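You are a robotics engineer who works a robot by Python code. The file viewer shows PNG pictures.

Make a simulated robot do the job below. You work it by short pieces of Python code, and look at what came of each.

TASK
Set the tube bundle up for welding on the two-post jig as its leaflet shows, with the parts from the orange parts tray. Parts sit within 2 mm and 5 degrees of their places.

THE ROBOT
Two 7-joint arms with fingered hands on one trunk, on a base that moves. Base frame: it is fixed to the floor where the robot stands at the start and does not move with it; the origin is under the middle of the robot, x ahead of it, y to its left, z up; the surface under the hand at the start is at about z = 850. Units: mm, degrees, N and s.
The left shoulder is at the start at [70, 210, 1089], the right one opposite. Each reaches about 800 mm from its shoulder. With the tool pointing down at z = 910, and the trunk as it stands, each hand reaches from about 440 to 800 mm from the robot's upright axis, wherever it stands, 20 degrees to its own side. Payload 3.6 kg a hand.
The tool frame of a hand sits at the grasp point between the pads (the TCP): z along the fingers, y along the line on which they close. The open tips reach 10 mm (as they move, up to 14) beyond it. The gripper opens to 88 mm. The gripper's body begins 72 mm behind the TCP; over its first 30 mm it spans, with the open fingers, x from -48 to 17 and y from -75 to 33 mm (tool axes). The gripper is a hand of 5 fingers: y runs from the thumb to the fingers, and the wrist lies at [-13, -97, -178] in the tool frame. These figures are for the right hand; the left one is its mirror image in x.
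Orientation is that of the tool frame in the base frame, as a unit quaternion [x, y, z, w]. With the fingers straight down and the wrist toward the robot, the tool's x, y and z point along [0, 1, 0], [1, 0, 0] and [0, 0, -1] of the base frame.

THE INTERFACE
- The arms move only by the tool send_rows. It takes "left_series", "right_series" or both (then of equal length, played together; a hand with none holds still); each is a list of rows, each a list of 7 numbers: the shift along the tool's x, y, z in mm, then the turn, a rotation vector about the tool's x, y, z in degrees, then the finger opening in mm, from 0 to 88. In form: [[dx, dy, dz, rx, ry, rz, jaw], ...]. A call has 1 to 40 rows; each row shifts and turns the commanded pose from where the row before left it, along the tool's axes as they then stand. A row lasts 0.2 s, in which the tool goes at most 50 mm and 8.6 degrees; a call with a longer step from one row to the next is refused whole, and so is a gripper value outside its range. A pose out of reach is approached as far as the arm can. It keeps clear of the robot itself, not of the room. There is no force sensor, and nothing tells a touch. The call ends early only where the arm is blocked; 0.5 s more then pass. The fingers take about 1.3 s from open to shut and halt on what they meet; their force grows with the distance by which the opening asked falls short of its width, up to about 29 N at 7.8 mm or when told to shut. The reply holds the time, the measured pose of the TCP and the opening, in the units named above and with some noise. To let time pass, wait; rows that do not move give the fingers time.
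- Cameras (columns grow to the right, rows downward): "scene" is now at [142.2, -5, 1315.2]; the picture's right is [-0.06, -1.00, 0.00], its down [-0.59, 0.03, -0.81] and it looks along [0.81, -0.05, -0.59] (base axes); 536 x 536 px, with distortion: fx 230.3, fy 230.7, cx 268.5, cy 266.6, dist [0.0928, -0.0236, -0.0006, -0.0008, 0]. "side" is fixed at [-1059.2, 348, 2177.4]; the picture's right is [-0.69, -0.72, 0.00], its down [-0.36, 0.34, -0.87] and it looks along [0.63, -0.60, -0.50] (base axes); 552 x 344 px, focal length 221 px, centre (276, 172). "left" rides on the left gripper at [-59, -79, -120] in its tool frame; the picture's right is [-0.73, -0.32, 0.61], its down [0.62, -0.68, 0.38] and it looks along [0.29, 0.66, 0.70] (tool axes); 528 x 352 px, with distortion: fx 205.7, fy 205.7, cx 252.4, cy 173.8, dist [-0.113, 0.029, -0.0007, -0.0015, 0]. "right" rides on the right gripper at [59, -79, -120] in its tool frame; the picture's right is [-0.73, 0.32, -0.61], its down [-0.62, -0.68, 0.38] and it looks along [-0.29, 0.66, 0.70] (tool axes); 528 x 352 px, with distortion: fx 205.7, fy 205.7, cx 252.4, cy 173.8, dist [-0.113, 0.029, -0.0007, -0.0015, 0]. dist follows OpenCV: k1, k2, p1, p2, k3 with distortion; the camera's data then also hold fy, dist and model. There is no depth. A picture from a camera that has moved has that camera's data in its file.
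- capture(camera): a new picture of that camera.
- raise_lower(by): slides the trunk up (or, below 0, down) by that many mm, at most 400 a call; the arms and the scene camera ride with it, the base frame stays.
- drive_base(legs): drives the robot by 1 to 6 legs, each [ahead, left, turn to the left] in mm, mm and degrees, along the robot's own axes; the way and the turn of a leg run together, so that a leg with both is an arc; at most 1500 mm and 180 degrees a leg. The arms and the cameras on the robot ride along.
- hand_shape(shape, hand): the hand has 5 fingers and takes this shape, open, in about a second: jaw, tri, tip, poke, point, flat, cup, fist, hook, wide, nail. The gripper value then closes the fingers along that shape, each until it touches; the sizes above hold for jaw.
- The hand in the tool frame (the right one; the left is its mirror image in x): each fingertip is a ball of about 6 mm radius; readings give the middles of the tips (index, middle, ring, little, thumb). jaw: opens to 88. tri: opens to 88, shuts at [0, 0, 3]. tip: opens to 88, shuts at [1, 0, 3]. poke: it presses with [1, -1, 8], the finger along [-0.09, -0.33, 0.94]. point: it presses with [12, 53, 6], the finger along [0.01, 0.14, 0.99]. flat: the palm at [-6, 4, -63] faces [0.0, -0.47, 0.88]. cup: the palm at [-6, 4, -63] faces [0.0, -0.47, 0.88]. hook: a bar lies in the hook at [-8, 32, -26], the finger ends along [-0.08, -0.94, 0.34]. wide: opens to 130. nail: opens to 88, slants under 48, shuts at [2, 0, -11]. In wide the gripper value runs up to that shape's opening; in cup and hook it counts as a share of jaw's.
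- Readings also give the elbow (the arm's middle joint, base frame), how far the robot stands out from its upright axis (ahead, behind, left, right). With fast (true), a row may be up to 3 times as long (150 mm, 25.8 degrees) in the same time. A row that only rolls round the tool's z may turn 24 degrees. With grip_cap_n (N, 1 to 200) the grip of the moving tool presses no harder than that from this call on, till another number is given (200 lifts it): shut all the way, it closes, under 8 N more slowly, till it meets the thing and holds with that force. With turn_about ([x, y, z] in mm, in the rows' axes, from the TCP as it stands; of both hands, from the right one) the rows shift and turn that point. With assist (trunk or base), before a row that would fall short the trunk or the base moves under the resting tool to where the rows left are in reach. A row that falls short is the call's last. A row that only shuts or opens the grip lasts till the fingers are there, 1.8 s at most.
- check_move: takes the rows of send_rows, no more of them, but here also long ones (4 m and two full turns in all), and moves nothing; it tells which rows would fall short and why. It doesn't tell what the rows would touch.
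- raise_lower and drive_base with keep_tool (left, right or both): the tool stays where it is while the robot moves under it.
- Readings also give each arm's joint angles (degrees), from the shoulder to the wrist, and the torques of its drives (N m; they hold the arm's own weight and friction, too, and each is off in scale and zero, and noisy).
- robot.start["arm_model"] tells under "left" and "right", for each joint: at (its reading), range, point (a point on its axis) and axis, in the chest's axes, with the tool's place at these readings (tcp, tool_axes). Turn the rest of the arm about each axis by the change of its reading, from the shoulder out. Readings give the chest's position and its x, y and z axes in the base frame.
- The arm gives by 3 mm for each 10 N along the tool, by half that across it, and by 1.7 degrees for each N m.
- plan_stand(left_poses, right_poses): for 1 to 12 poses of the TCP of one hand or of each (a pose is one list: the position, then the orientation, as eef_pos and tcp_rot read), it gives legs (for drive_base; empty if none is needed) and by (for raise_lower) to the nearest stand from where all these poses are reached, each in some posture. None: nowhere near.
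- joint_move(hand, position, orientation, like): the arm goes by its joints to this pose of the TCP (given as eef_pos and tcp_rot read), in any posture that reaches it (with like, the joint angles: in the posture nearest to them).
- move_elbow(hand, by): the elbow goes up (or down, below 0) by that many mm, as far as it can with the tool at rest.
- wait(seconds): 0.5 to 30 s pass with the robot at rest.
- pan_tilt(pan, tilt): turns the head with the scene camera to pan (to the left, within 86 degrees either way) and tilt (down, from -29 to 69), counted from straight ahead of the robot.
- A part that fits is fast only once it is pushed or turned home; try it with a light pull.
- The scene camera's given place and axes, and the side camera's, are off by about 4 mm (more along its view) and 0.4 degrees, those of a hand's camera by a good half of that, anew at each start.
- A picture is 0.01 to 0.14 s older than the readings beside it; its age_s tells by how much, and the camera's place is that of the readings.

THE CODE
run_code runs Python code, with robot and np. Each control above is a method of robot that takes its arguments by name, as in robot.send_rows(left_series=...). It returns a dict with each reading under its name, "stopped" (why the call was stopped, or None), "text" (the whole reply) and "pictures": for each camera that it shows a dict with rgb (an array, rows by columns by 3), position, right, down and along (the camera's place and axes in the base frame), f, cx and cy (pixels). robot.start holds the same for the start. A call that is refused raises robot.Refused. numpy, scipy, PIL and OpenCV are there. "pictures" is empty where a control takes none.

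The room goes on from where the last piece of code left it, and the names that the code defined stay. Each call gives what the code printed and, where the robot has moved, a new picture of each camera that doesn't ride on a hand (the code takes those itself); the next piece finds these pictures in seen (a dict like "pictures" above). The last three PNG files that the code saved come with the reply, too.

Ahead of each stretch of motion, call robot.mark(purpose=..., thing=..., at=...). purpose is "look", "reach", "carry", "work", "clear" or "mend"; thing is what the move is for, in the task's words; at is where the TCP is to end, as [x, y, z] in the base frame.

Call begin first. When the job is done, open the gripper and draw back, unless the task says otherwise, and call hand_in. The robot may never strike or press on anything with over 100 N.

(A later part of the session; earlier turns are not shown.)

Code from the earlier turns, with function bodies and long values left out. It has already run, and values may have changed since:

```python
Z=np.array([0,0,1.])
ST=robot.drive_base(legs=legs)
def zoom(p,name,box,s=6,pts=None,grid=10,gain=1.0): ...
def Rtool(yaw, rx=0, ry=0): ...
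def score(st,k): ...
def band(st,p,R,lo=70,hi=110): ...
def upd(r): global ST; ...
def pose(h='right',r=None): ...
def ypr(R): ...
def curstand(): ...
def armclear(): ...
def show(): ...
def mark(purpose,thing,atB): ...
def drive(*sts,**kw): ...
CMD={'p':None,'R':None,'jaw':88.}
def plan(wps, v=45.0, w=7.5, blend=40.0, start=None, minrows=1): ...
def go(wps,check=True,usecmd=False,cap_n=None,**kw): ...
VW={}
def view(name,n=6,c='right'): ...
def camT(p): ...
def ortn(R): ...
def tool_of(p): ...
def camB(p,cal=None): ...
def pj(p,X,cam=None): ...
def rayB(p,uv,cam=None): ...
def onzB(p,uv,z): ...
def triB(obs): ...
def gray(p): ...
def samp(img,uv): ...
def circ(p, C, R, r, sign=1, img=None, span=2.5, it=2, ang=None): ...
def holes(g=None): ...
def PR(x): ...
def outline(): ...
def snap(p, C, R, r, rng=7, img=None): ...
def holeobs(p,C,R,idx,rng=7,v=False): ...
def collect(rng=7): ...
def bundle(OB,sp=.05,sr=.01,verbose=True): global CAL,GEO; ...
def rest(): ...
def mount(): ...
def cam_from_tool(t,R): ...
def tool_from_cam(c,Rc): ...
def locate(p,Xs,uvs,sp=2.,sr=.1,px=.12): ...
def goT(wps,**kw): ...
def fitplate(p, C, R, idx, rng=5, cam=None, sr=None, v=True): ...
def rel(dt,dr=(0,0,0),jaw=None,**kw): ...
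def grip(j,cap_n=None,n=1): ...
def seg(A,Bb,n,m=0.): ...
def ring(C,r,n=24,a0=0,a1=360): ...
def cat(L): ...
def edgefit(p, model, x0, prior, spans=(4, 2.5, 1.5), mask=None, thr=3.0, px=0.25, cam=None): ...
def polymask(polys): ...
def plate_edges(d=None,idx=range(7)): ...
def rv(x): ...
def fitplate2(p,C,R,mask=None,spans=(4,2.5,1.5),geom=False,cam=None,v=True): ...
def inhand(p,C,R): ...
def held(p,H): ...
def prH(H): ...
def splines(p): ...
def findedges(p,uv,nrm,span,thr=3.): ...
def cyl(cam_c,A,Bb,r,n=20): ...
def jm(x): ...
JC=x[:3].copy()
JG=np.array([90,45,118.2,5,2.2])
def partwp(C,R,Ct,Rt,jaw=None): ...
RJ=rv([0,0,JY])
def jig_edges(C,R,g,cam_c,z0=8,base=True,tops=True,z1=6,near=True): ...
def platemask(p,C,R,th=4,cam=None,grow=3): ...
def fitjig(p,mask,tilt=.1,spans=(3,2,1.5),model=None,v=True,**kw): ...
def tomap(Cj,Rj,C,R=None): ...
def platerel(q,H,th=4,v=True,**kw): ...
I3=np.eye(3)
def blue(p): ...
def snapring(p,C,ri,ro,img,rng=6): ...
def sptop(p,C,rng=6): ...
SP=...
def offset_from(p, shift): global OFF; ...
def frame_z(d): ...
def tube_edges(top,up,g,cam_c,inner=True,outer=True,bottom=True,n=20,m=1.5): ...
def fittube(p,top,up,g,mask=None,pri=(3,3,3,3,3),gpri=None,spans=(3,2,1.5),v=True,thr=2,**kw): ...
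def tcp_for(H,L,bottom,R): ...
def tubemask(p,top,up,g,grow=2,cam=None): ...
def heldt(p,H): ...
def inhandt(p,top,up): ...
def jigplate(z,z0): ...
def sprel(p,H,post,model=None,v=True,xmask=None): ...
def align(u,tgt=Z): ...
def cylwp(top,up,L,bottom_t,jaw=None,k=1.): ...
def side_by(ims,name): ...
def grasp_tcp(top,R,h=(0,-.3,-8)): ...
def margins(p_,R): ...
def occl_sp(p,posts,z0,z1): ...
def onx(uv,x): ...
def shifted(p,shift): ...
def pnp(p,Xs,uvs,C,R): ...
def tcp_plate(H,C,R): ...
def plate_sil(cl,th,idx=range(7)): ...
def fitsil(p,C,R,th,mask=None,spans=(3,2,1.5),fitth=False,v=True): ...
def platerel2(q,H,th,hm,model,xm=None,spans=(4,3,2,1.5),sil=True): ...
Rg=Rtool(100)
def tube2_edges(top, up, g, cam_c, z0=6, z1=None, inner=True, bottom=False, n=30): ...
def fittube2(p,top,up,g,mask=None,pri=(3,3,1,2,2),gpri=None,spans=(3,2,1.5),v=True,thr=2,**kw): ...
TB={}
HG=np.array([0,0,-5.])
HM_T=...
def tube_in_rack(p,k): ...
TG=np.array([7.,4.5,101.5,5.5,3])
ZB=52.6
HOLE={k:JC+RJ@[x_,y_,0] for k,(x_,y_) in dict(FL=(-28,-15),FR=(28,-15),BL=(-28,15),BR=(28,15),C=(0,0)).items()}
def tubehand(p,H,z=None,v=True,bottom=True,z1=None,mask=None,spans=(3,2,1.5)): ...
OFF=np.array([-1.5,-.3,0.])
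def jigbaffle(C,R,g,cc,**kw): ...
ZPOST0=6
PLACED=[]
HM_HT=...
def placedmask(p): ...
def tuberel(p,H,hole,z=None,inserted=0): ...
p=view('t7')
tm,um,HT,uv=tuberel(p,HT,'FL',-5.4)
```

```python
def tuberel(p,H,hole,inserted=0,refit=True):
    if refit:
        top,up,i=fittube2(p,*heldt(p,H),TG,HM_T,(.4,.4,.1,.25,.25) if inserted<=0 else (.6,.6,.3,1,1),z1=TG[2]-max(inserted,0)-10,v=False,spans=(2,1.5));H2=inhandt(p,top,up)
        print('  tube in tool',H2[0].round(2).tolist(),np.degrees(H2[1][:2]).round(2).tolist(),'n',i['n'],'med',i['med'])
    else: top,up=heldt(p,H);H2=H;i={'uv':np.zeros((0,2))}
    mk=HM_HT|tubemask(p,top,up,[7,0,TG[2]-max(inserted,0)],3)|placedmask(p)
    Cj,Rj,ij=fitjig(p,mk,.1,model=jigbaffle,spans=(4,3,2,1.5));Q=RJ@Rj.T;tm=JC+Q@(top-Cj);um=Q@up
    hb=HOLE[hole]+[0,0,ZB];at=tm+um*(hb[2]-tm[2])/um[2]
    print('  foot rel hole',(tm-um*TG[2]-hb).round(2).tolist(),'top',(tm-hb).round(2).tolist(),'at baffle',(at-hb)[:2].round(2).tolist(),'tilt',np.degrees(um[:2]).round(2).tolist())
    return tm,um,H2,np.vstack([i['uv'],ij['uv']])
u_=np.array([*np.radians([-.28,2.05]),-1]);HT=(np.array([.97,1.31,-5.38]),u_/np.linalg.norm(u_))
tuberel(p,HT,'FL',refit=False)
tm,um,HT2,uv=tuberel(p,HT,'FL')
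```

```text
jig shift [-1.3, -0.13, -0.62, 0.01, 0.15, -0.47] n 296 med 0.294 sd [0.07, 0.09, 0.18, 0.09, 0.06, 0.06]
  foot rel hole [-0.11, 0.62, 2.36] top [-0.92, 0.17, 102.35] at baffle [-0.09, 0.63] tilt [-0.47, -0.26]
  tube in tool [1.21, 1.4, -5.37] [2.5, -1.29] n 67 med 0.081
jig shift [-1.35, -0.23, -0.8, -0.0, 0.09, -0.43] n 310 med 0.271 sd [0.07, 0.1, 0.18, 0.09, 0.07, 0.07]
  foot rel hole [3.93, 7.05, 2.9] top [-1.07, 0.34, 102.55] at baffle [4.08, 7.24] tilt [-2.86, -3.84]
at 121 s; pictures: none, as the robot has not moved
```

```python
def tubehand(p,H,z=None,v=True,bottom=True,z1=None,mask=None,spans=(3,2,1.5),pri=(2,2,.15,3,3)):
    top,up=heldt(p,H)
    if z is not None:
        c=camB(p)[0];t_,Rt=tool_from_cam(*camB(p));d=top-c;top=c+d*((z-(Rt.T@(c-t_))[2])/(Rt.T@d)[2])
    top,up,i=fittube2(p,top,up,TG,HM_T if mask is None else mask,pri,(.6,.5,.001,.001,.001),bottom=bottom,z1=z1,v=False,spans=spans);H2=inhandt(p,top,up)
    if v: print('  tube in tool',H2[0].round(2).tolist(),np.degrees(H2[1][:2]).round(2).tolist(),'r',i['g'][:2].round(2).tolist(),'n',i['n'],'med',i['med'])
    return top,up,H2,i
def tuberel(p,H,hole,inserted=0,refit=True):
    if refit: top,up,H2,i=tubehand(p,H,bottom=False,z1=TG[2]-max(inserted,0)-10,spans=(2,1.5),pri=(.5,.5,.15,.15,.15))
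    else: top,up=heldt(p,H);H2=H;i={'uv':np.zeros((0,2))}
    mk=HM_HT|tubemask(p,top,up,[7,0,TG[2]-max(inserted,0)],3)|placedmask(p)
    Cj,Rj,ij=fitjig(p,mk,.1,model=jigbaffle,spans=(4,3,2,1.5));Q=RJ@Rj.T;tm=JC+Q@(top-Cj);um=Q@up
    hb=HOLE[hole]+[0,0,ZB];at=tm+um*(hb[2]-tm[2])/um[2]
    print('  foot rel hole',(tm-um*TG[2]-hb).round(2).tolist(),'top',(tm-hb).round(2).tolist(),'at baffle',(at-hb)[:2].round(2).tolist(),'tilt',np.degrees(um[:2]).round(2).tolist())
    return tm,um,H2,np.vstack([i['uv'],ij['uv']])
for k in ['t4','t5','t6']: tubehand(VW[k],HT,-5.4)
tuberel(p,HT,'FL')
go([(CMD['p']+[.1,-.3,-9],CMD['R'],None)],usecmd=True,v=4)
p=view('t8');tm,um,HT2,uv=tuberel(p,HT,'FL',6);zoom(p,'a.png',(165,195,265,275),11,gain=1.3)
```

```text
tube in tool [1.19, 1.01, -5.41] [1.65, 1.96] r [6.73, 4.7] n 84 med 0.098
  tube in tool [1.07, 1.99, -5.38] [-1.2, 3.29] r [6.7, 4.85] n 83 med 0.108
  tube in tool [1.09, 1.59, -5.4] [-0.4, 2.48] r [6.73, 4.8] n 85 med 0.08
  tube in tool [1.23, 1.46, -5.38] [0.28, 2.09] r [6.74, 4.7] n 70 med 0.07
jig shift [-1.29, -0.13, -0.61, 0.02, 0.15, -0.47] n 295 med 0.293 sd [0.07, 0.09, 0.18, 0.09, 0.06, 0.06]
  foot rel hole [0.59, 0.76, 2.35] top [-1.2, 0.29, 102.33] at baffle [0.64, 0.77] tilt [-1.03, -0.27]
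rows 4 err [-1.14, 0.02, 1.91] [0.04, -0.1, -0.17]
t 122.0 tcp [ 618.7  145.4 1008.3] yaw,rx,ry [94.84, -2.28, -0.7] open 5.8 q [  85.  122. -136.  130.    2.  -26.   75.] psi/clear [123. 182. 344.] stand [ 266.1 -214.9  108.  1387.7]
  tube in tool [1.27, 1.94, -5.37] [0.6, 2.13] r [6.72, 6.33] n 59 med 0.086
jig shift [-1.43, 2.08, -0.81, -0.02, 0.13, -0.41] n 286 med 0.302 sd [0.07, 0.1, 0.18, 0.1, 0.07, 0.06]
  foot rel hole [1.07, 1.37, -3.59] top [-1.22, 0.81, 96.38] at baffle [0.99, 1.35] tilt [-1.31, -0.32]
at 122 s; pictures: scene, side, a.png
```

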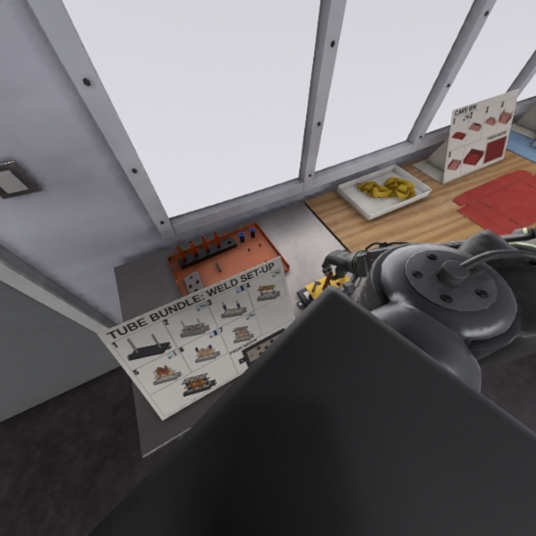

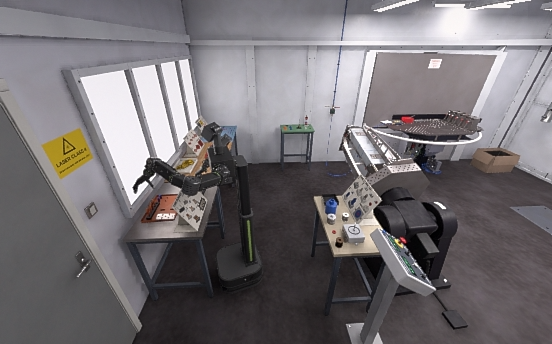

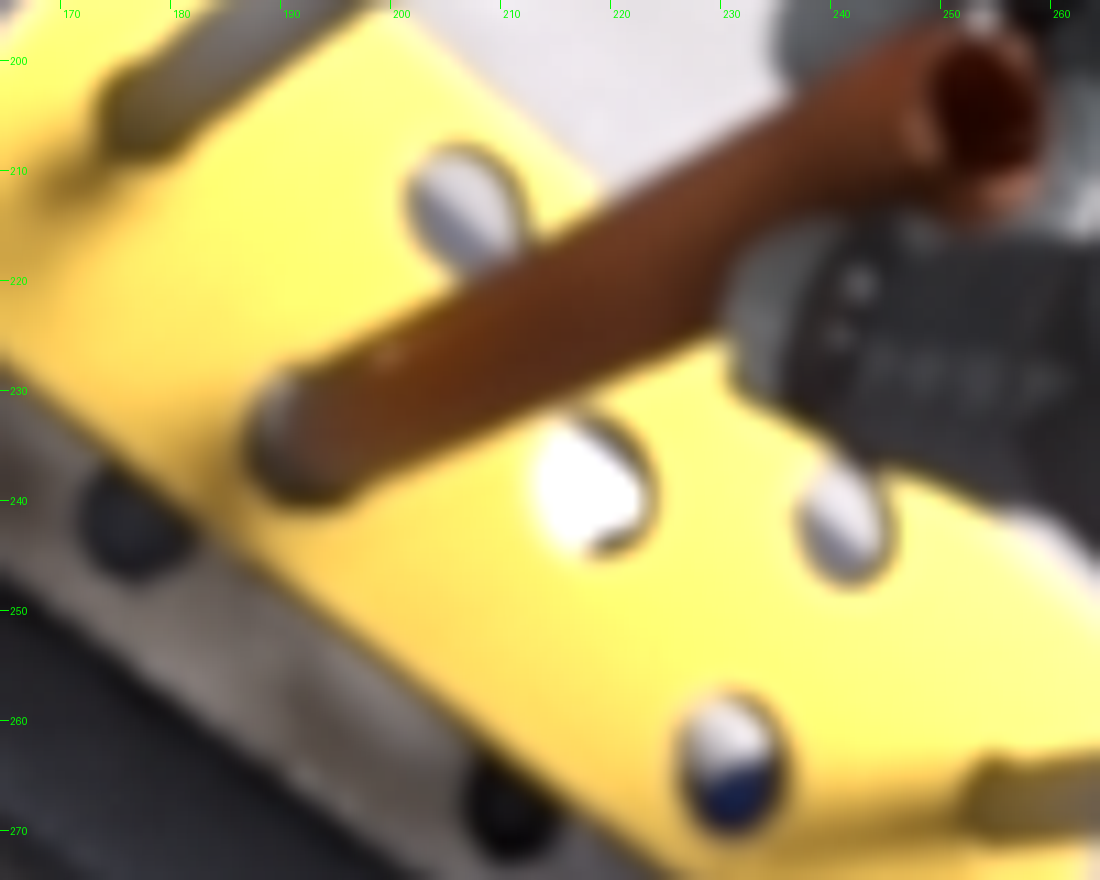

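```python
p=view('t8',12)
def chroma(p):
    a_=np.asarray(p['rgb'],float)+4;return (a_[...,0]-a_[...,2])/a_.sum(2)
def zoomc(p,box,s,lo=0,hi=.6):
    c=np.clip((chroma(p)-lo)/(hi-lo),0,1)*255;return zoom({'rgb':np.dstack([c]*3)},None,box,s,grid=5)
Cj,Rj,ij=fitjig(p,HM_HT|tubemask(p,*heldt(p,HT),[7,0,100],3),.1,model=jigbaffle)
hc=Cj+Rj@[-28,-15,ZB];pts=pj(p,ring(hc,7.5,24)[0])
side_by([zoom(p,None,(180,222,206,248),22,pts,grid=5,gain=2.2),zoom(VW['t7'],None,(180,222,206,248),22,grid=5,gain=2.2),zoom(VW['t6'],None,(180,222,206,248),22,grid=5,gain=2.2)],'a.png')
print(pj(p,hc),pj(p,hc+[1,0,0])-pj(p,hc),np.round(pj(p,hc+[0,1,0])-pj(p,hc),2).tolist(),np.round(pj(p,hc+[0,0,1])-pj(p,hc),2).tolist())
for k in ['t4','t6','t7','t8']:
    q=VW[k];c=circ(q,snap(q,heldt(q,HT)[0],I3,4.5,6),I3,4.5);print(k,pj(q,c[0]).round(2).tolist())
print(ST['right_joint torques'])
```

```text
jig shift [-1.43, 2.08, -0.8, -0.02, 0.12, -0.41] n 288 med 0.309 sd [0.07, 0.09, 0.18, 0.1, 0.07, 0.06]
[193.3 234.2] [0.7 0.6] [0.51, -0.75] [0.4, -0.18]
t4 [249.4, 207.59]
t6 [249.74, 207.2]
t7 [249.51, 207.01]
t8 [254.18, 204.62]
[-3.21, 1.21, 1.25, 0.27, 0.0, -0.17, 0.01]
at 122 s; pictures: a.png
```

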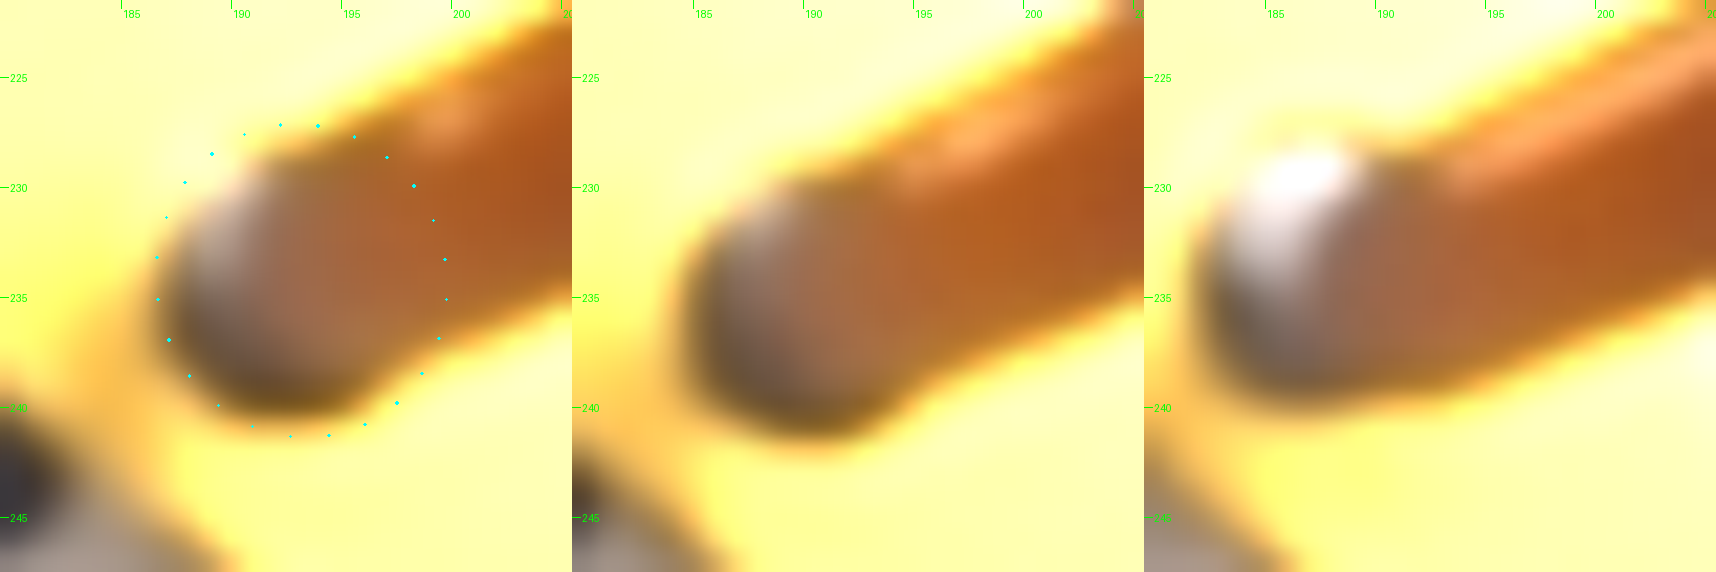

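```python
TG[2]=102.3
mark('mend','first tube',CMD['p']+OFF+[-1,-2,5])
HT=(HT[0]+HT[1]*5.9,HT[1])
go([(CMD['p']+[0,0,4],CMD['R'],None),(CMD['p']+[-1.1,-2.2,5.5],CMD['R'],None)],usecmd=True,v=3,blend=1)
p=view('t9',10);tm,um,HT2,uv=tuberel(p,HT,'FL')
def footzoom(p,hole,tm=None,um=None):
    mk=HM_HT|tubemask(p,*heldt(p,HT),[7,0,100],3)|placedmask(p);Cj,Rj,ij=fitjig(p,mk,.1,model=jigbaffle,v=False,spans=(4,3,2,1.5))
    hc=Cj+Rj@(RJ.T@(HOLE[hole]-JC)+[0,0,ZB]);c=np.round(pj(p,hc)).astype(int)
    return zoom(p,None,(c[0]-14,c[1]-15,c[0]+18,c[1]+13),20,np.vstack([pj(p,ring(hc,7.5,24)[0]),pj(p,hc)]),grid=5,gain=1.8)
side_by([footzoom(p,'FL'),zoom(p,None,(175,190,265,255),8,uv,gain=1.3)],'a.png')
```

```text
rows 4 err [-1.46, 1.12, -0.89] [-0.15, 0.06, -0.17]
t 123.1 tcp [ 617.3  144.3 1011. ] yaw,rx,ry [94.83, -2.1, -0.52] open 3.9 q [  84.  123. -136.  130.    2.  -26.   75.] psi/clear [123. 183. 345.] stand [ 266.3 -216.1  108.  1387.1]
  tube in tool [1.61, 1.34, -11.26] [-0.13, 2.07] r [6.66, 4.83] n 70 med 0.116
jig shift [-0.06, 1.52, -0.74, -0.02, 0.17, -0.55] n 289 med 0.291 sd [0.06, 0.09, 0.2, 0.1, 0.08, 0.06]
  foot rel hole [-0.93, -1.03, 2.62] top [-1.99, -1.57, 104.91] at baffle [-0.9, -1.01] tilt [-0.6, -0.31]
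at 123 s; pictures: scene, side, a.png
```

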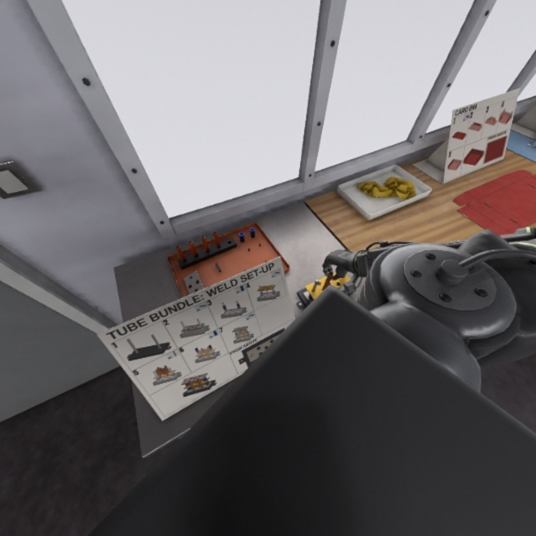

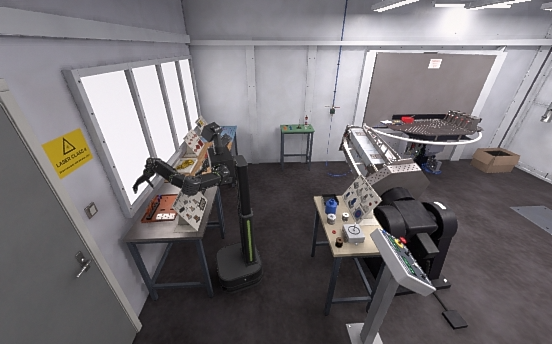

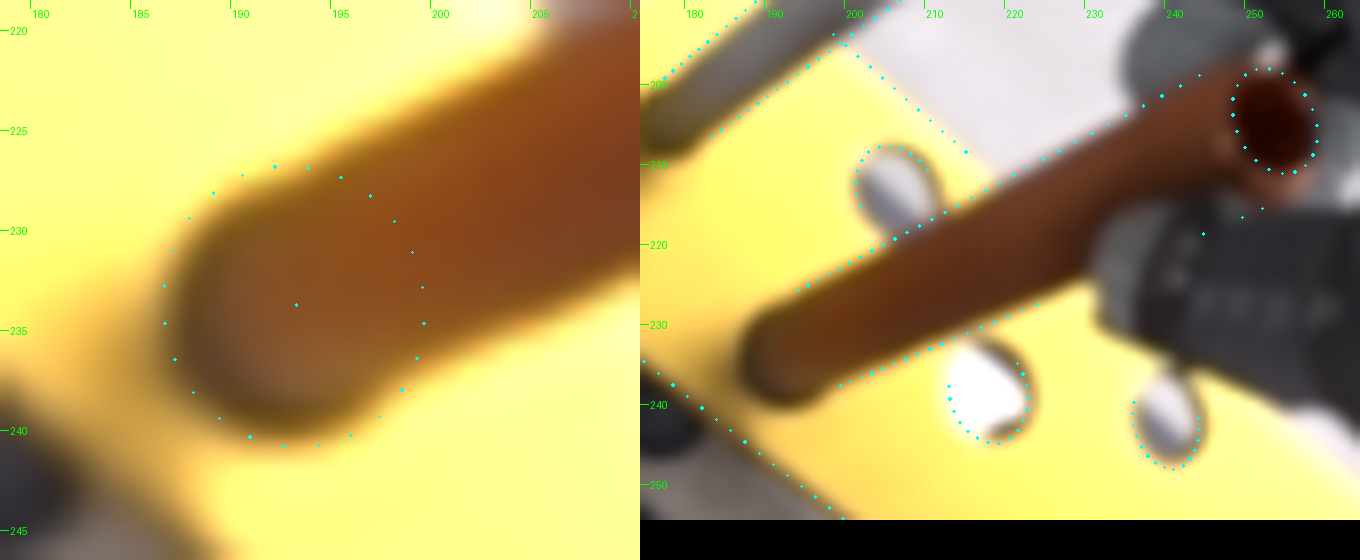

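```python
HT=HT2
mark('carry','first tube',HOLE['FL']+[0,0,93])
go([(CMD['p']+[.7,.5,-1],CMD['R'],None),(CMD['p']+[.7,.5,-9],CMD['R'],None)],usecmd=True,v=3.5,blend=.5)
def boretop(q,H):
    c=circ(q,snap(q,heldt(q,H)[0],I3,4.5,6),I3,4.5);return pj(q,c[0]).round(2)
p=view('t10',6);print(boretop(VW['t9'],HT),boretop(p,HT),ST['right_joint torques']);tm,um,HT2,uv=tuberel(p,HT,'FL',6)
side_by([footzoom(p,'FL'),zoom(p,None,(175,190,265,255),8,uv,gain=1.3)],'a.png')
```

```text
rows 5 err [-2.23, 0.69, -0.89] [-0.15, 0.06, -0.17]
t 124.3 tcp [ 617.2  144.3 1002. ] yaw,rx,ry [94.83, -2.1, -0.52] open 3.9 q [  86.  122. -138.  129.    0.  -26.   76.] psi/clear [122. 180. 345.] stand [ 266.4 -216.1  108.  1387.2]
[253.7 204.8] [253.8 204.9] [-1.62, 0.99, 2.99, 1.74, -0.31, 0.03, 0.04]
  tube in tool [1.72, 1.16, -11.25] [-0.15, 2.04] r [6.66, 4.8] n 68 med 0.11
jig shift [-1.12, 1.32, -1.48, -0.25, 0.18, -0.57] n 285 med 0.285 sd [0.07, 0.13, 0.17, 0.21, 0.07, 0.06]
  foot rel hole [-0.11, -1.16, -6.24] top [-1.16, -1.94, 96.05] at baffle [-0.17, -1.21] tilt [-0.59, -0.44]
at 124 s; pictures: scene, side, a.png
```

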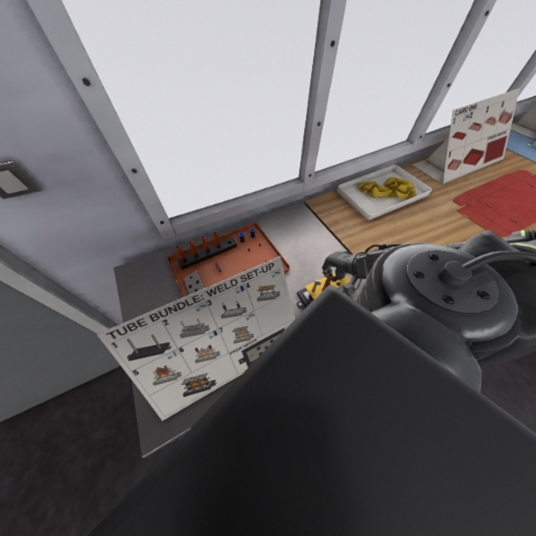

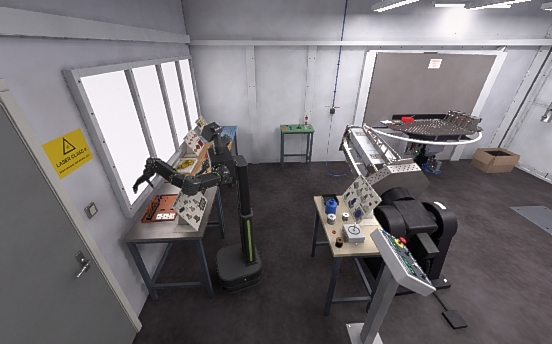

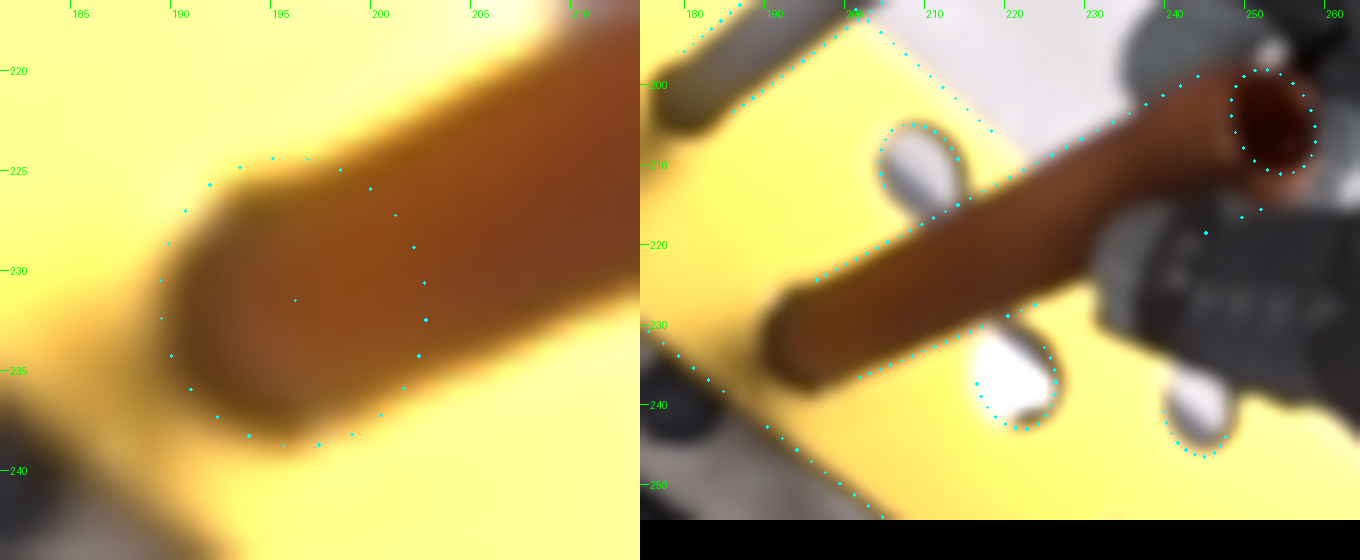

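```python
def fitjig(p,mask,tilt=.1,spans=(3,2,1.5),model=None,v=True,yaw=.6,**kw):
    cc=camB(p)[0];piv=JC+[0,0,100];sc=np.array([.02,.02,1])
    def m(x):
        R=rv(x[3:6]*sc);C=piv+x[:3]+R@(JC-piv)
        return (model or jig_edges)(C,R@RJ,JG,cc,**kw)
    x,i=edgefit(p,m,np.zeros(6),[2,2,2,.01,.01,yaw],spans,mask,thr=1.5)
    R=rv(x[3:6]*sc);C=piv+x[:3]+R@(JC-piv)
    if v: print('jig shift',x[[0,1,2,5]].round(2).tolist(),'n',i['n'],'med',i['med'])
    return C,R@RJ,i
tm,um,HT2,uv=tuberel(p,HT,'FL',6)
d=HOLE['FL']-tm
go([(CMD['p']+[d[0]*.8,d[1]*.8,-10],CMD['R'],None),(CMD['p']+[d[0]*.8,d[1]*.8,-37],CMD['R'],None)],usecmd=True,v=12,blend=3)
p=view('t11',6);print(boretop(p,HT));tm,um,HT2,uv=tuberel(p,HT,'FL',43)
zoom(p,'a.png',(160,165,290,265),8,gain=1.8)
```

```text
tube in tool [1.72, 1.16, -11.25] [-0.15, 2.04] r [6.66, 4.8] n 68 med 0.11
jig shift [-1.19, 1.28, -1.77, -0.59] n 285 med 0.299
  foot rel hole [-0.2, -1.36, -5.78] top [-0.94, -1.69, 96.51] at baffle [-0.24, -1.38] tilt [-0.41, -0.18]
rows 5 err [-0.08, -0.79, -0.19] [-0.15, 0.06, -0.17]
t 125.8 tcp [620.1 144.2 965.7] yaw,rx,ry [94.83, -2.1, -0.52] open 3.9 q [  85.  113. -147.  122.  -22.  -27.  102.] psi/clear [133. 168. 345.] stand [ 266.8 -214.9  108.  1388.8]
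[254.3 205.3]
  tube in tool [1.22, 1.23, -11.27] [-1.71, 1.92] r [6.75, 4.72] n 62 med 0.141
jig shift [-0.84, 0.89, -0.84, -0.57] n 251 med 0.249
  foot rel hole [-0.72, -1.26, -42.08] top [1.52, -1.83, 60.2] at baffle [0.2, -1.49] tilt [1.26, -0.32]
at 126 s; pictures: scene, side, a.png
```

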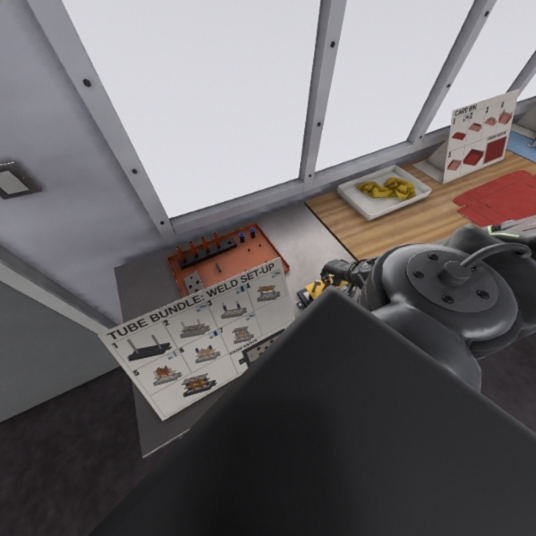

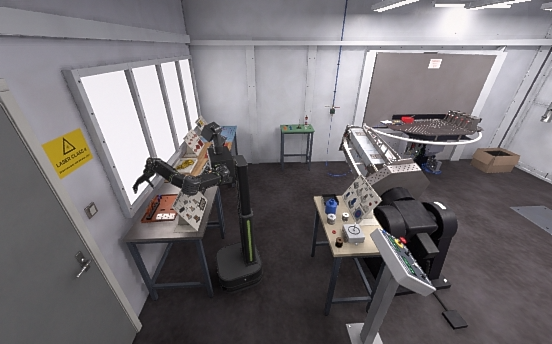

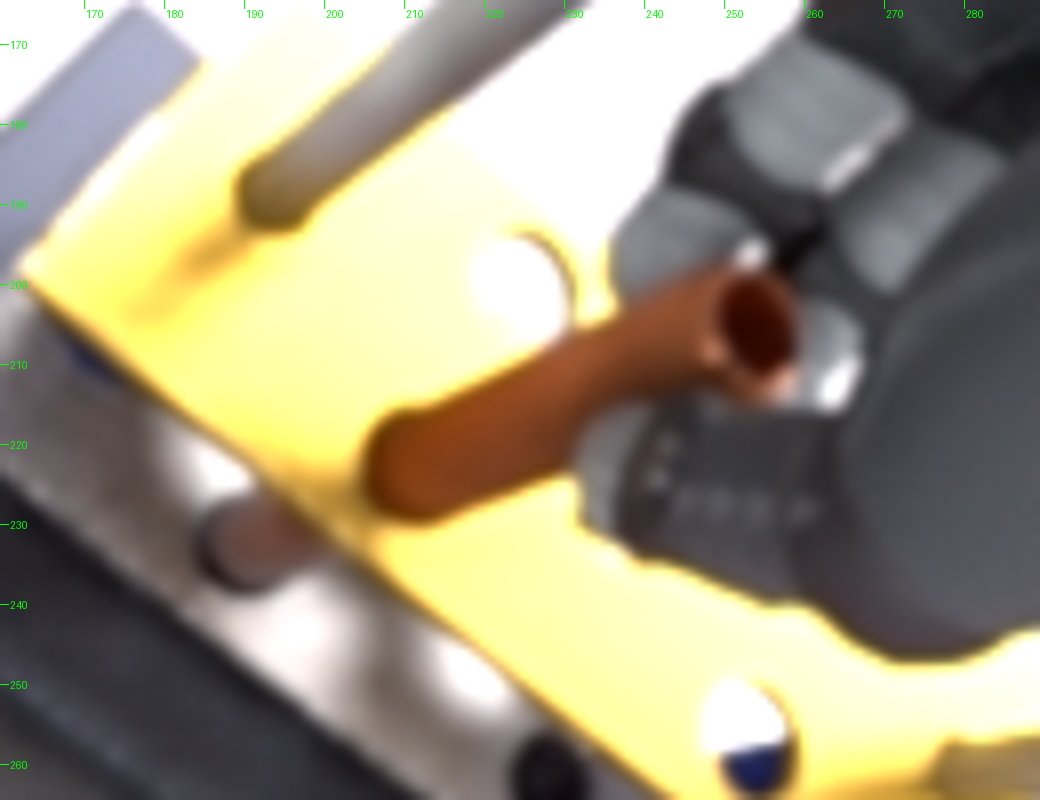

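```python
b0=boretop(p,HT)
go([(CMD['p']+[-.9,.5,-1.5],CMD['R'],None),(CMD['p']+[-.9,.5,-8.5],CMD['R'],None)],usecmd=True,v=3.5,blend=.5)
p=view('t12',6);print(b0,boretop(p,HT));tm,um,HT2,uv=tuberel(p,HT,'FL',51)
zoom(p,'a.png',(160,165,290,265),8,gain=1.8)
```

```text
rows 5 err [-1.85, -2.03, 0.41] [-0.15, 0.06, -0.17]
t 127.0 tcp [617.5 143.5 957.8] yaw,rx,ry [94.83, -2.1, -0.52] open 3.9 q [  83.  108. -148.  121.  -29.  -30.  112.] psi/clear [140. 164. 343.] stand [ 265.4 -215.5  108.  1390.1]
[254.3 205.3] [254.1 204.8]
  tube in tool [1.49, 1.27, -11.26] [0.33, 2.14] r [6.96, 4.52] n 57 med 0.113
jig shift [-0.45, 2.14, -0.72, -0.68] n 241 med 0.221
  foot rel hole [0.33, -0.47, -50.44] top [-1.08, -0.98, 51.84] at baffle [-0.37, -0.72] tilt [-0.79, -0.29]
at 127 s; pictures: scene, side, a.png
```

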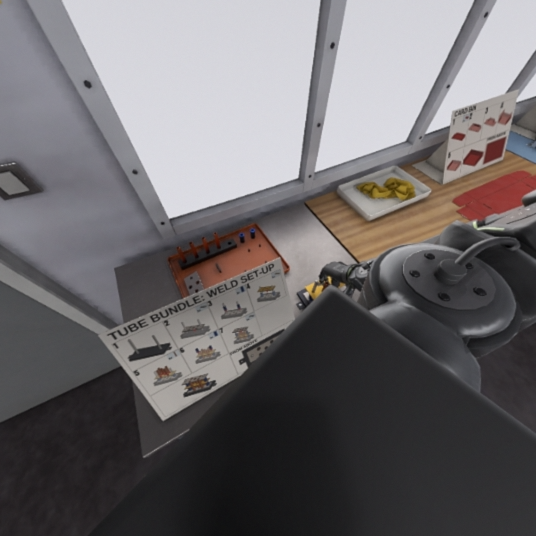

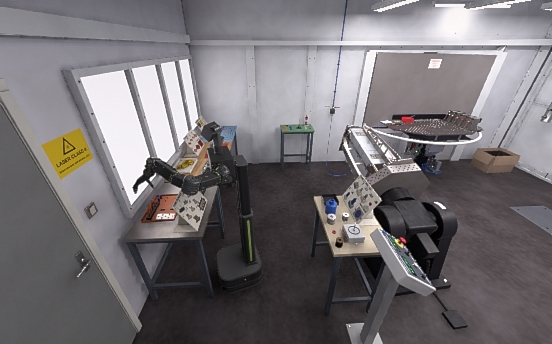

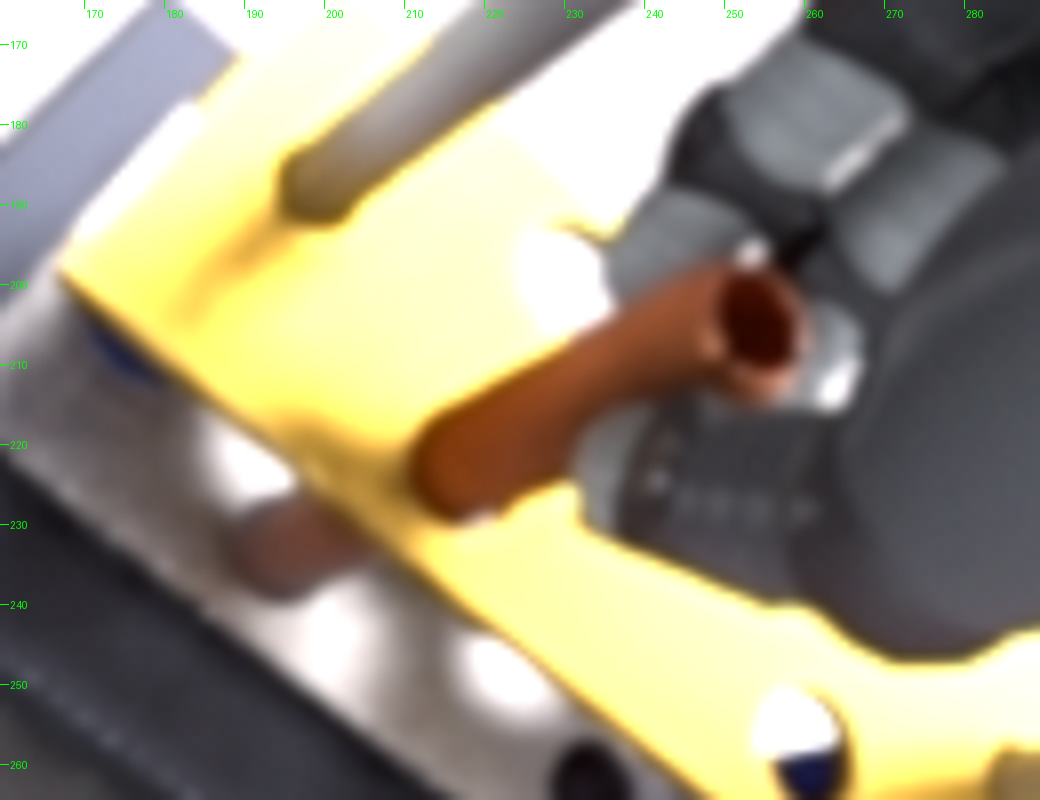

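```python
mark('clear','first tube',HOLE['FL']+[0,0,130])
grip(24);PLACED.append('FL')
p=view('t13',4);im0=zoom(p,None,(170,170,290,260),6,gain=1.5)
def to_tube(k,name,Rg,first_up=45):
    global OFF
    g=grasp_tcp(TB[k],Rg,HG);mark('reach',name,g)
    c0=CMD['p'].copy();OFF=np.array([-2.6,-.3,.2])
    goT([(c0+OFF+[0,0,first_up],CMD['R'],None),([(c0[0]+g[0])/2+25,330,1025],Rtool(97),34),(g+[0,-4,42],Rg,34),(g,Rg,30)],v=42,blend=20)
    p=view('g%d'%k,4);H,i=tube_in_rack(p,k);return p,H,i
p,HT,i=to_tube(4,'second tube',Rg)
side_by([im0,zoom(p,None,(170,170,290,260),6,i['uv'],gain=1.8)],'a.png');print(boretop(p,HT))
```

```text
t 128.8 tcp [617.2 143.5 957.3] yaw,rx,ry [94.83, -2.1, -0.52] open 23.2 q [  83.  108. -148.  121.  -29.  -30.  112.] psi/clear [140. 164. 343.] stand [ 265.5 -215.3  108.  1390. ]
[[7.0, 18.2, 3.3], [-7.2, 18.1, 3.3], [-21.1, -6.5, -46.5], [-31.2, -7.0, -52.9], [-1.7, -19.6, 2.9]]
rows 14 err [-2.66, -0.24, -3.6] [0.1, 0.05, -0.36]
t 132.8 tcp [377.3 513.8 947.2] yaw,rx,ry [99.64, -0.11, 0.03] open 29.4 q [  67.   36. -101.   50.   59.  -28.   48.] psi/clear [106.  80. 113.] stand [ 264.8 -212.5  108.  1386.2]
top [378.91, 515.65, 955.33] tilt [-0.3, -0.54] g [7.0, 4.5, 102.3, 5.5, 3.0] n 80 med 0.139 sd [0.39, 0.88, 1.11, 0.98, 0.44]
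in tool [-1.63, 2.37, -7.61] [0.38, -0.34]
[254.9 207.6]
at 133 s; pictures: scene, side, a.png
```

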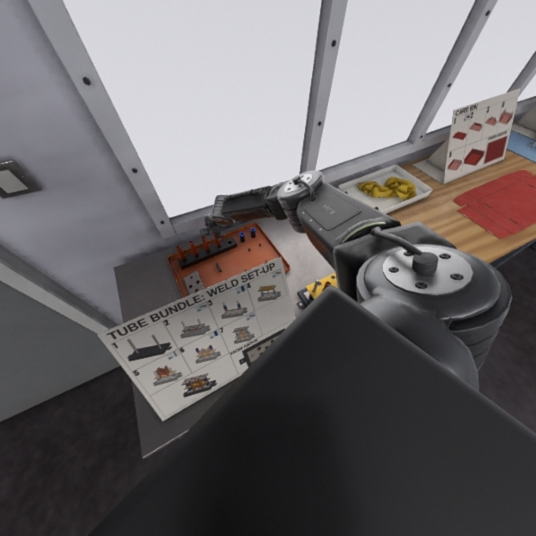

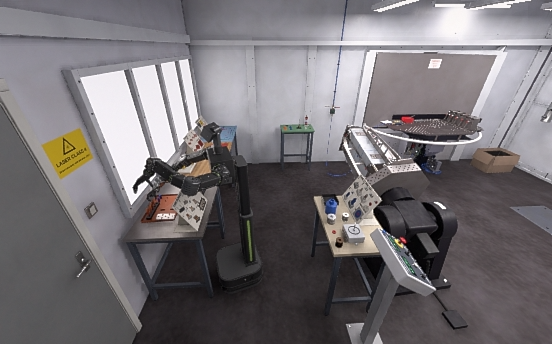

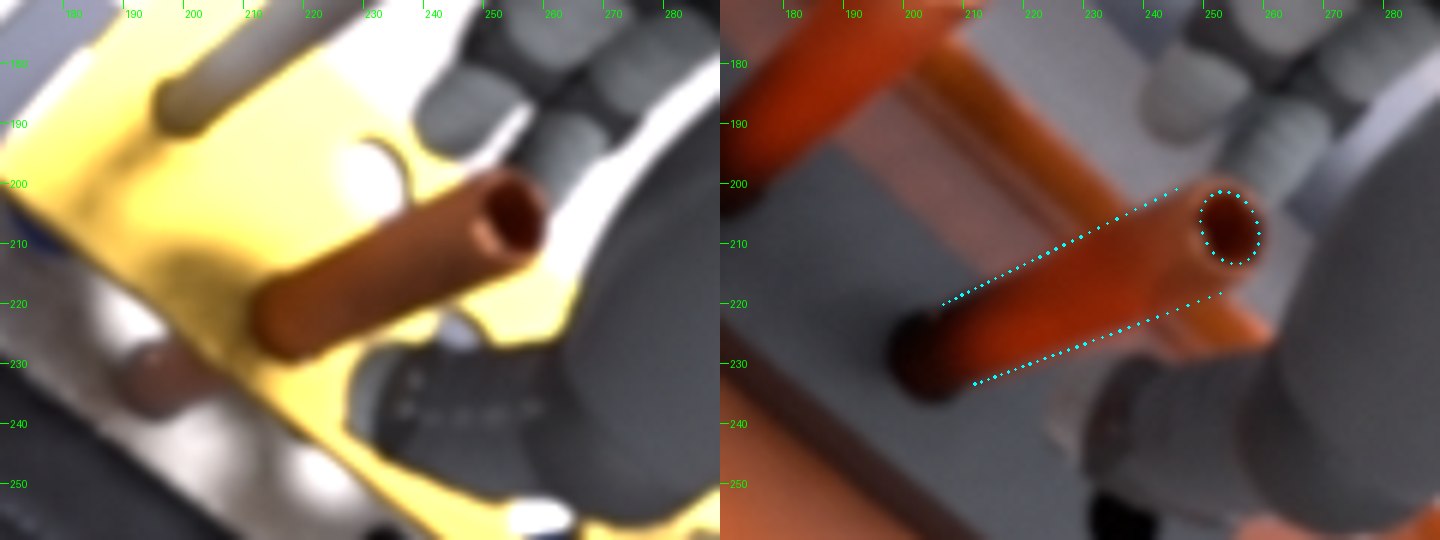

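```python
def ztop_from_px(uv): return -5.4-((np.array(uv)-[249.6,207.2])@[.88,-.475])/.89
def carry_tube(name,hole,yaw,Rg):
    global OFF,HT
    mark('carry',name,HOLE[hole]+[0,0,98])
    H0=(np.array([1,1.3,-5.6]),np.array([0,.03,-1]));OFF=np.array([-1.5,-.3,0.]);Rj=Rtool(yaw)
    az=np.radians(yaw-37);h=tcp_for(H0,TG[2],HOLE[hole]+[12*np.cos(az),12*np.sin(az),ZB+12],Rj);c0=CMD['p']+OFF
    goT([(c0+[0,0,70],Rg,None),([(c0[0]+h[0])/2+50,350,1045],Rtool((97+yaw)/2),None),([h[0],h[1]+60,h[2]+6],Rj,None),(h,Rj,None)],v=38,blend=35)
    return look_tube(hole)
def look_tube(hole):
    global HT
    p=view('h'+hole);H0=(np.array([1,1.3,-5.6]),np.array([0,.03,-1]));b=boretop(p,H0);z=ztop_from_px(b);print('bore',b,'z',z.round(2))
    H0=(np.array([1,1.3,z]),H0[1]);top,up,HT,i=tubehand(p,H0,z,spans=(6,4,3,2,1.5))
    tm,um,_h,uv=tuberel(p,HT,hole,refit=False);zoom(p,'a.png',(150,170,290,270),7.5,np.vstack([i['uv'],uv]),gain=1.2);return p,tm,um
rel([-1.8,1.2,-2.7],jaw=24,v=8)
grip(0,8)
p=view('t14',3);print(boretop(p,(np.array([1,1.3,-5.6]),-Z)))
p,tm,um=carry_tube('second tube','FR',95,Rg)
```

```text
rows 2 err [-1.2, -0.04, -2.8] [0.0, 0.0, -0.36]
t 133.7 tcp [380.3 515.5 950.7] yaw,rx,ry [99.64, 0.0, 0.0] open 25.3 q [  67.   37. -101.   50.   60.  -28.   47.] psi/clear [105.  84. 116.] stand [ 264.8 -212.5  108.  1386.2]
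t 135.1 tcp [380.3 515.6 950.9] yaw,rx,ry [99.64, -0.11, 0.03] open 7.4 q [  67.   37. -101.   50.   60.  -28.   47.] psi/clear [105.  82. 116.] stand [ 264.8 -212.5  108.  1386.2]
[[7.1, 7.9, 4.9], [-8.3, 4.7, 3.0], [-21.1, -5.4, -47.6], [-30.8, -7.2, -53.1], [-0.4, -13.2, 2.5]]
[246.7 210.3]
rows 16 err [-3.17, 0.08, -0.32] [-0.19, 0.17, -0.14]
t 139.6 tcp [ 679.2  157.3 1027. ] yaw,rx,ry [94.86, 0.18, 0.18] open 3.3 q [  72.  122. -122.  121.   25.  -13.   59.] psi/clear [128. 225. 345.] stand [ 266.2 -215.3  108.  1388.7]
bore [246.5 209.3] z -1.26
  tube in tool [0.81, 1.18, -1.27] [1.21, 3.98] r [6.78, 4.87] n 85 med 0.078
jig shift [-0.79, 0.88, -1.79, -0.04] n 303 med 0.268
  foot rel hole [8.37, 5.62, 9.38] top [6.0, 12.41, 111.43] at baffle [8.58, 4.99] tilt [-1.33, 3.8]
at 140 s; pictures: scene, side, a.png
```

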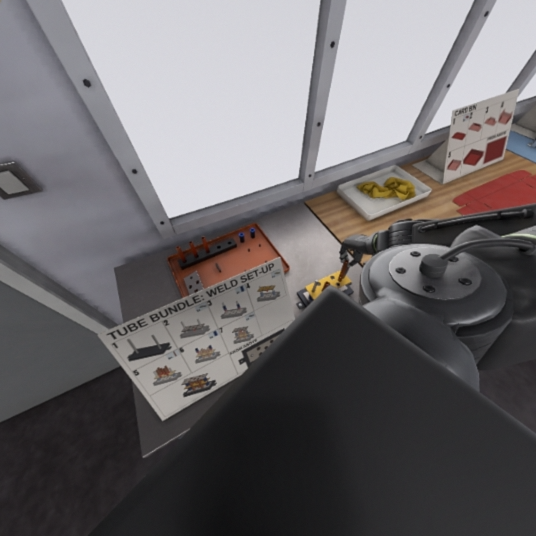

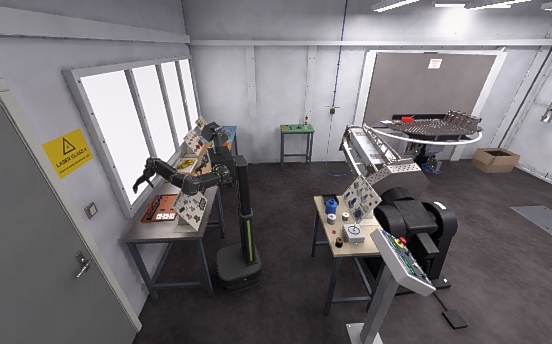

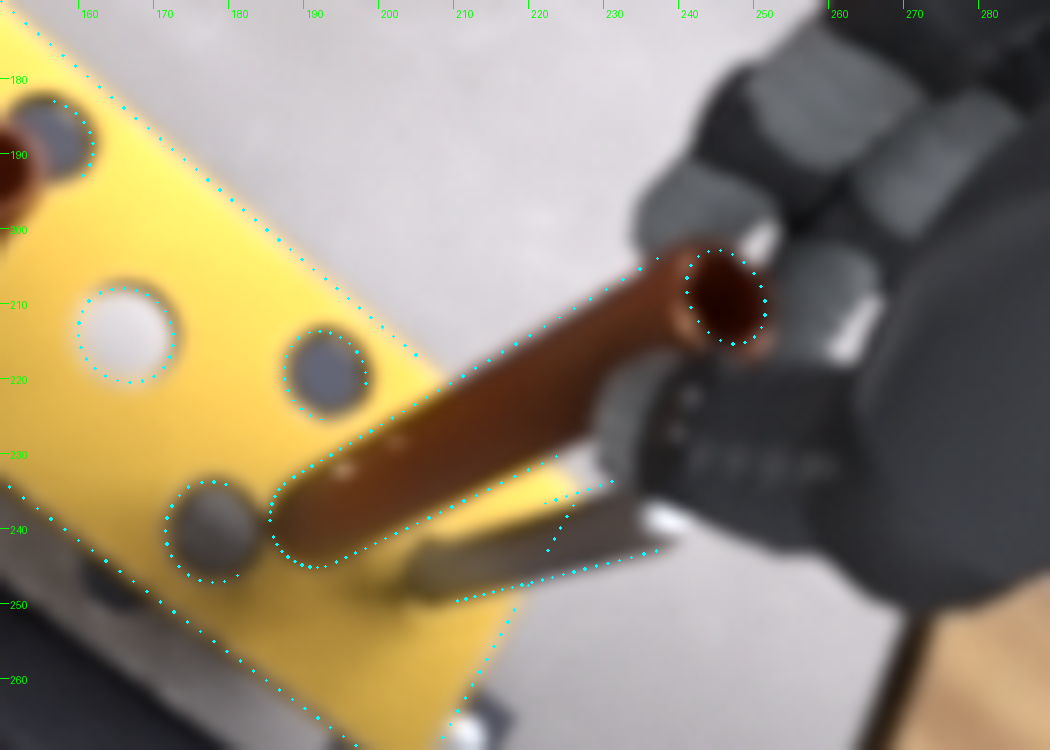

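```python
def circum(tips):
    P_=np.array(tips)[[0,1,4],:2];A_=2*(P_[1:]-P_[0]);return np.linalg.solve(A_,(P_[1:]**2).sum(1)-(P_[0]**2).sum())
def rack_z(q,ks,sps=()):
    Xs=[];uv=[]
    for k in ks:
        c=circ(q,snap(q,TB[k],I3,4.5,5),I3,4.5)
        if c is not None: Xs.append(TB[k]);uv.append(pj(q,c[0]))
    for k in sps:
        o=sptop(q,SP[k])
        if o is not None and o[3]<.6: Xs.append(SP[k]+[.4,-.1,0]);uv.append(pj(q,o[0]))
    cm,x,e=locate(q,Xs,uv,sp=1.5,sr=.03);t_,Rt=tool_from_cam(*cm);print('n',len(Xs),'corr',x[:3].round(2).tolist(),'rms',round(e,2),'top z in tool',round(t_[2]-956,2));return t_[2]-956
rack_z(VW['t2'],[5,4,3,2],['fl']);rack_z(VW['t3'],[4,3,2],['fl']);rack_z(VW['g4'],[4,3,2,1]);rack_z(VW['t14'],[3,2,1])
for k in ['t3','t5','t7','t14','hFR']: print(k,circum(VW[k]['tips']),VW[k]['tips'][[0,1,4]].tolist())
```

```text
n 4 corr [-0.26, 0.19, -0.07] rms 0.09 top z in tool -5.98
n 4 corr [-1.58, -0.82, 1.06] rms 0.09 top z in tool -5.45
n 4 corr [-0.95, -0.8, -1.08] rms 0.14 top z in tool -9.37
n 3 corr [-0.94, -0.24, -0.16] rms 0.07 top z in tool -4.76
t3 [3.  0.2] [[8.0, 9.9, 3.0], [-6.5, 5.5, 2.7], [0.2, -10.3, 3.1]]
t5 [1.7 0.1] [[8.0, 8.9, 2.5], [-7.6, 5.6, 3.1], [-0.2, -10.5, 1.7]]
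t7 [2.5 0.5] [[7.5, 10.6, 2.7], [-7.6, 5.6, 3.1], [-0.2, -10.5, 1.7]]
t14 [ 1.1 -1.8] [[7.1, 7.9, 4.9], [-8.3, 4.7, 3.0], [-0.4, -13.2, 2.5]]
hFR [ 1.8 -0.9] [[6.7, 7.9, 4.1], [-6.7, 4.4, 2.7], [1.2, -10.9, 2.8]]
at 140 s; pictures: none, as the robot has not moved
```

```python
top,up,HT,i=tubehand(p,HT,-3.9);tm,um,_h,uv=tuberel(p,HT,'FR',refit=False)
def over_hole(hole,tm,um,gap=3.,k=1.):
    global HT
    go([cylwp(tm,um,TG[2],HOLE[hole]+[0,0,ZB+gap],k=k)],usecmd=True,v=6,w=2)
    p=view('o'+hole,8);print(boretop(p,HT));tm,um,HT2,uv=tuberel(p,HT,hole)
    side_by([footzoom(p,hole),zoom(p,None,(165,190,265,260),8,uv,gain=1.3)],'a.png');return p,tm,um,HT2
p,tm,um,HT2=over_hole('FR',tm,um)
```

```text
tube in tool [2.08, -0.62, -3.91] [1.52, 3.46] r [6.67, 4.73] n 85 med 0.074
jig shift [-0.79, 0.86, -1.76, -0.06] n 306 med 0.256
  foot rel hole [7.74, 4.73, 11.94] top [4.9, 10.54, 114.03] at baffle [8.07, 4.05] tilt [-1.59, 3.25]
rows 4 err [-2.31, 1.11, 0.71] [0.03, 0.05, -0.03]
t 140.9 tcp [ 675.   148.1 1019.3] yaw,rx,ry [94.93, -3.42, 1.35] open 3.5 q [  81.  127. -130.  121.   19.  -11.   59.] psi/clear [125. 231. 345.] stand [ 266.1 -215.4  108.  1388.7]
[246.8 209.6]
  tube in tool [1.7, -0.81, -3.93] [0.78, 3.37] r [6.7, 4.57] n 68 med 0.066
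jig shift [-0.85, 1.21, -1.39, -0.0] n 264 med 0.308
  foot rel hole [-1.66, 0.71, 3.67] top [-0.78, 0.44, 105.96] at baffle [-1.69, 0.71] tilt [0.49, -0.15]
at 141 s; pictures: scene, side, a.png
```

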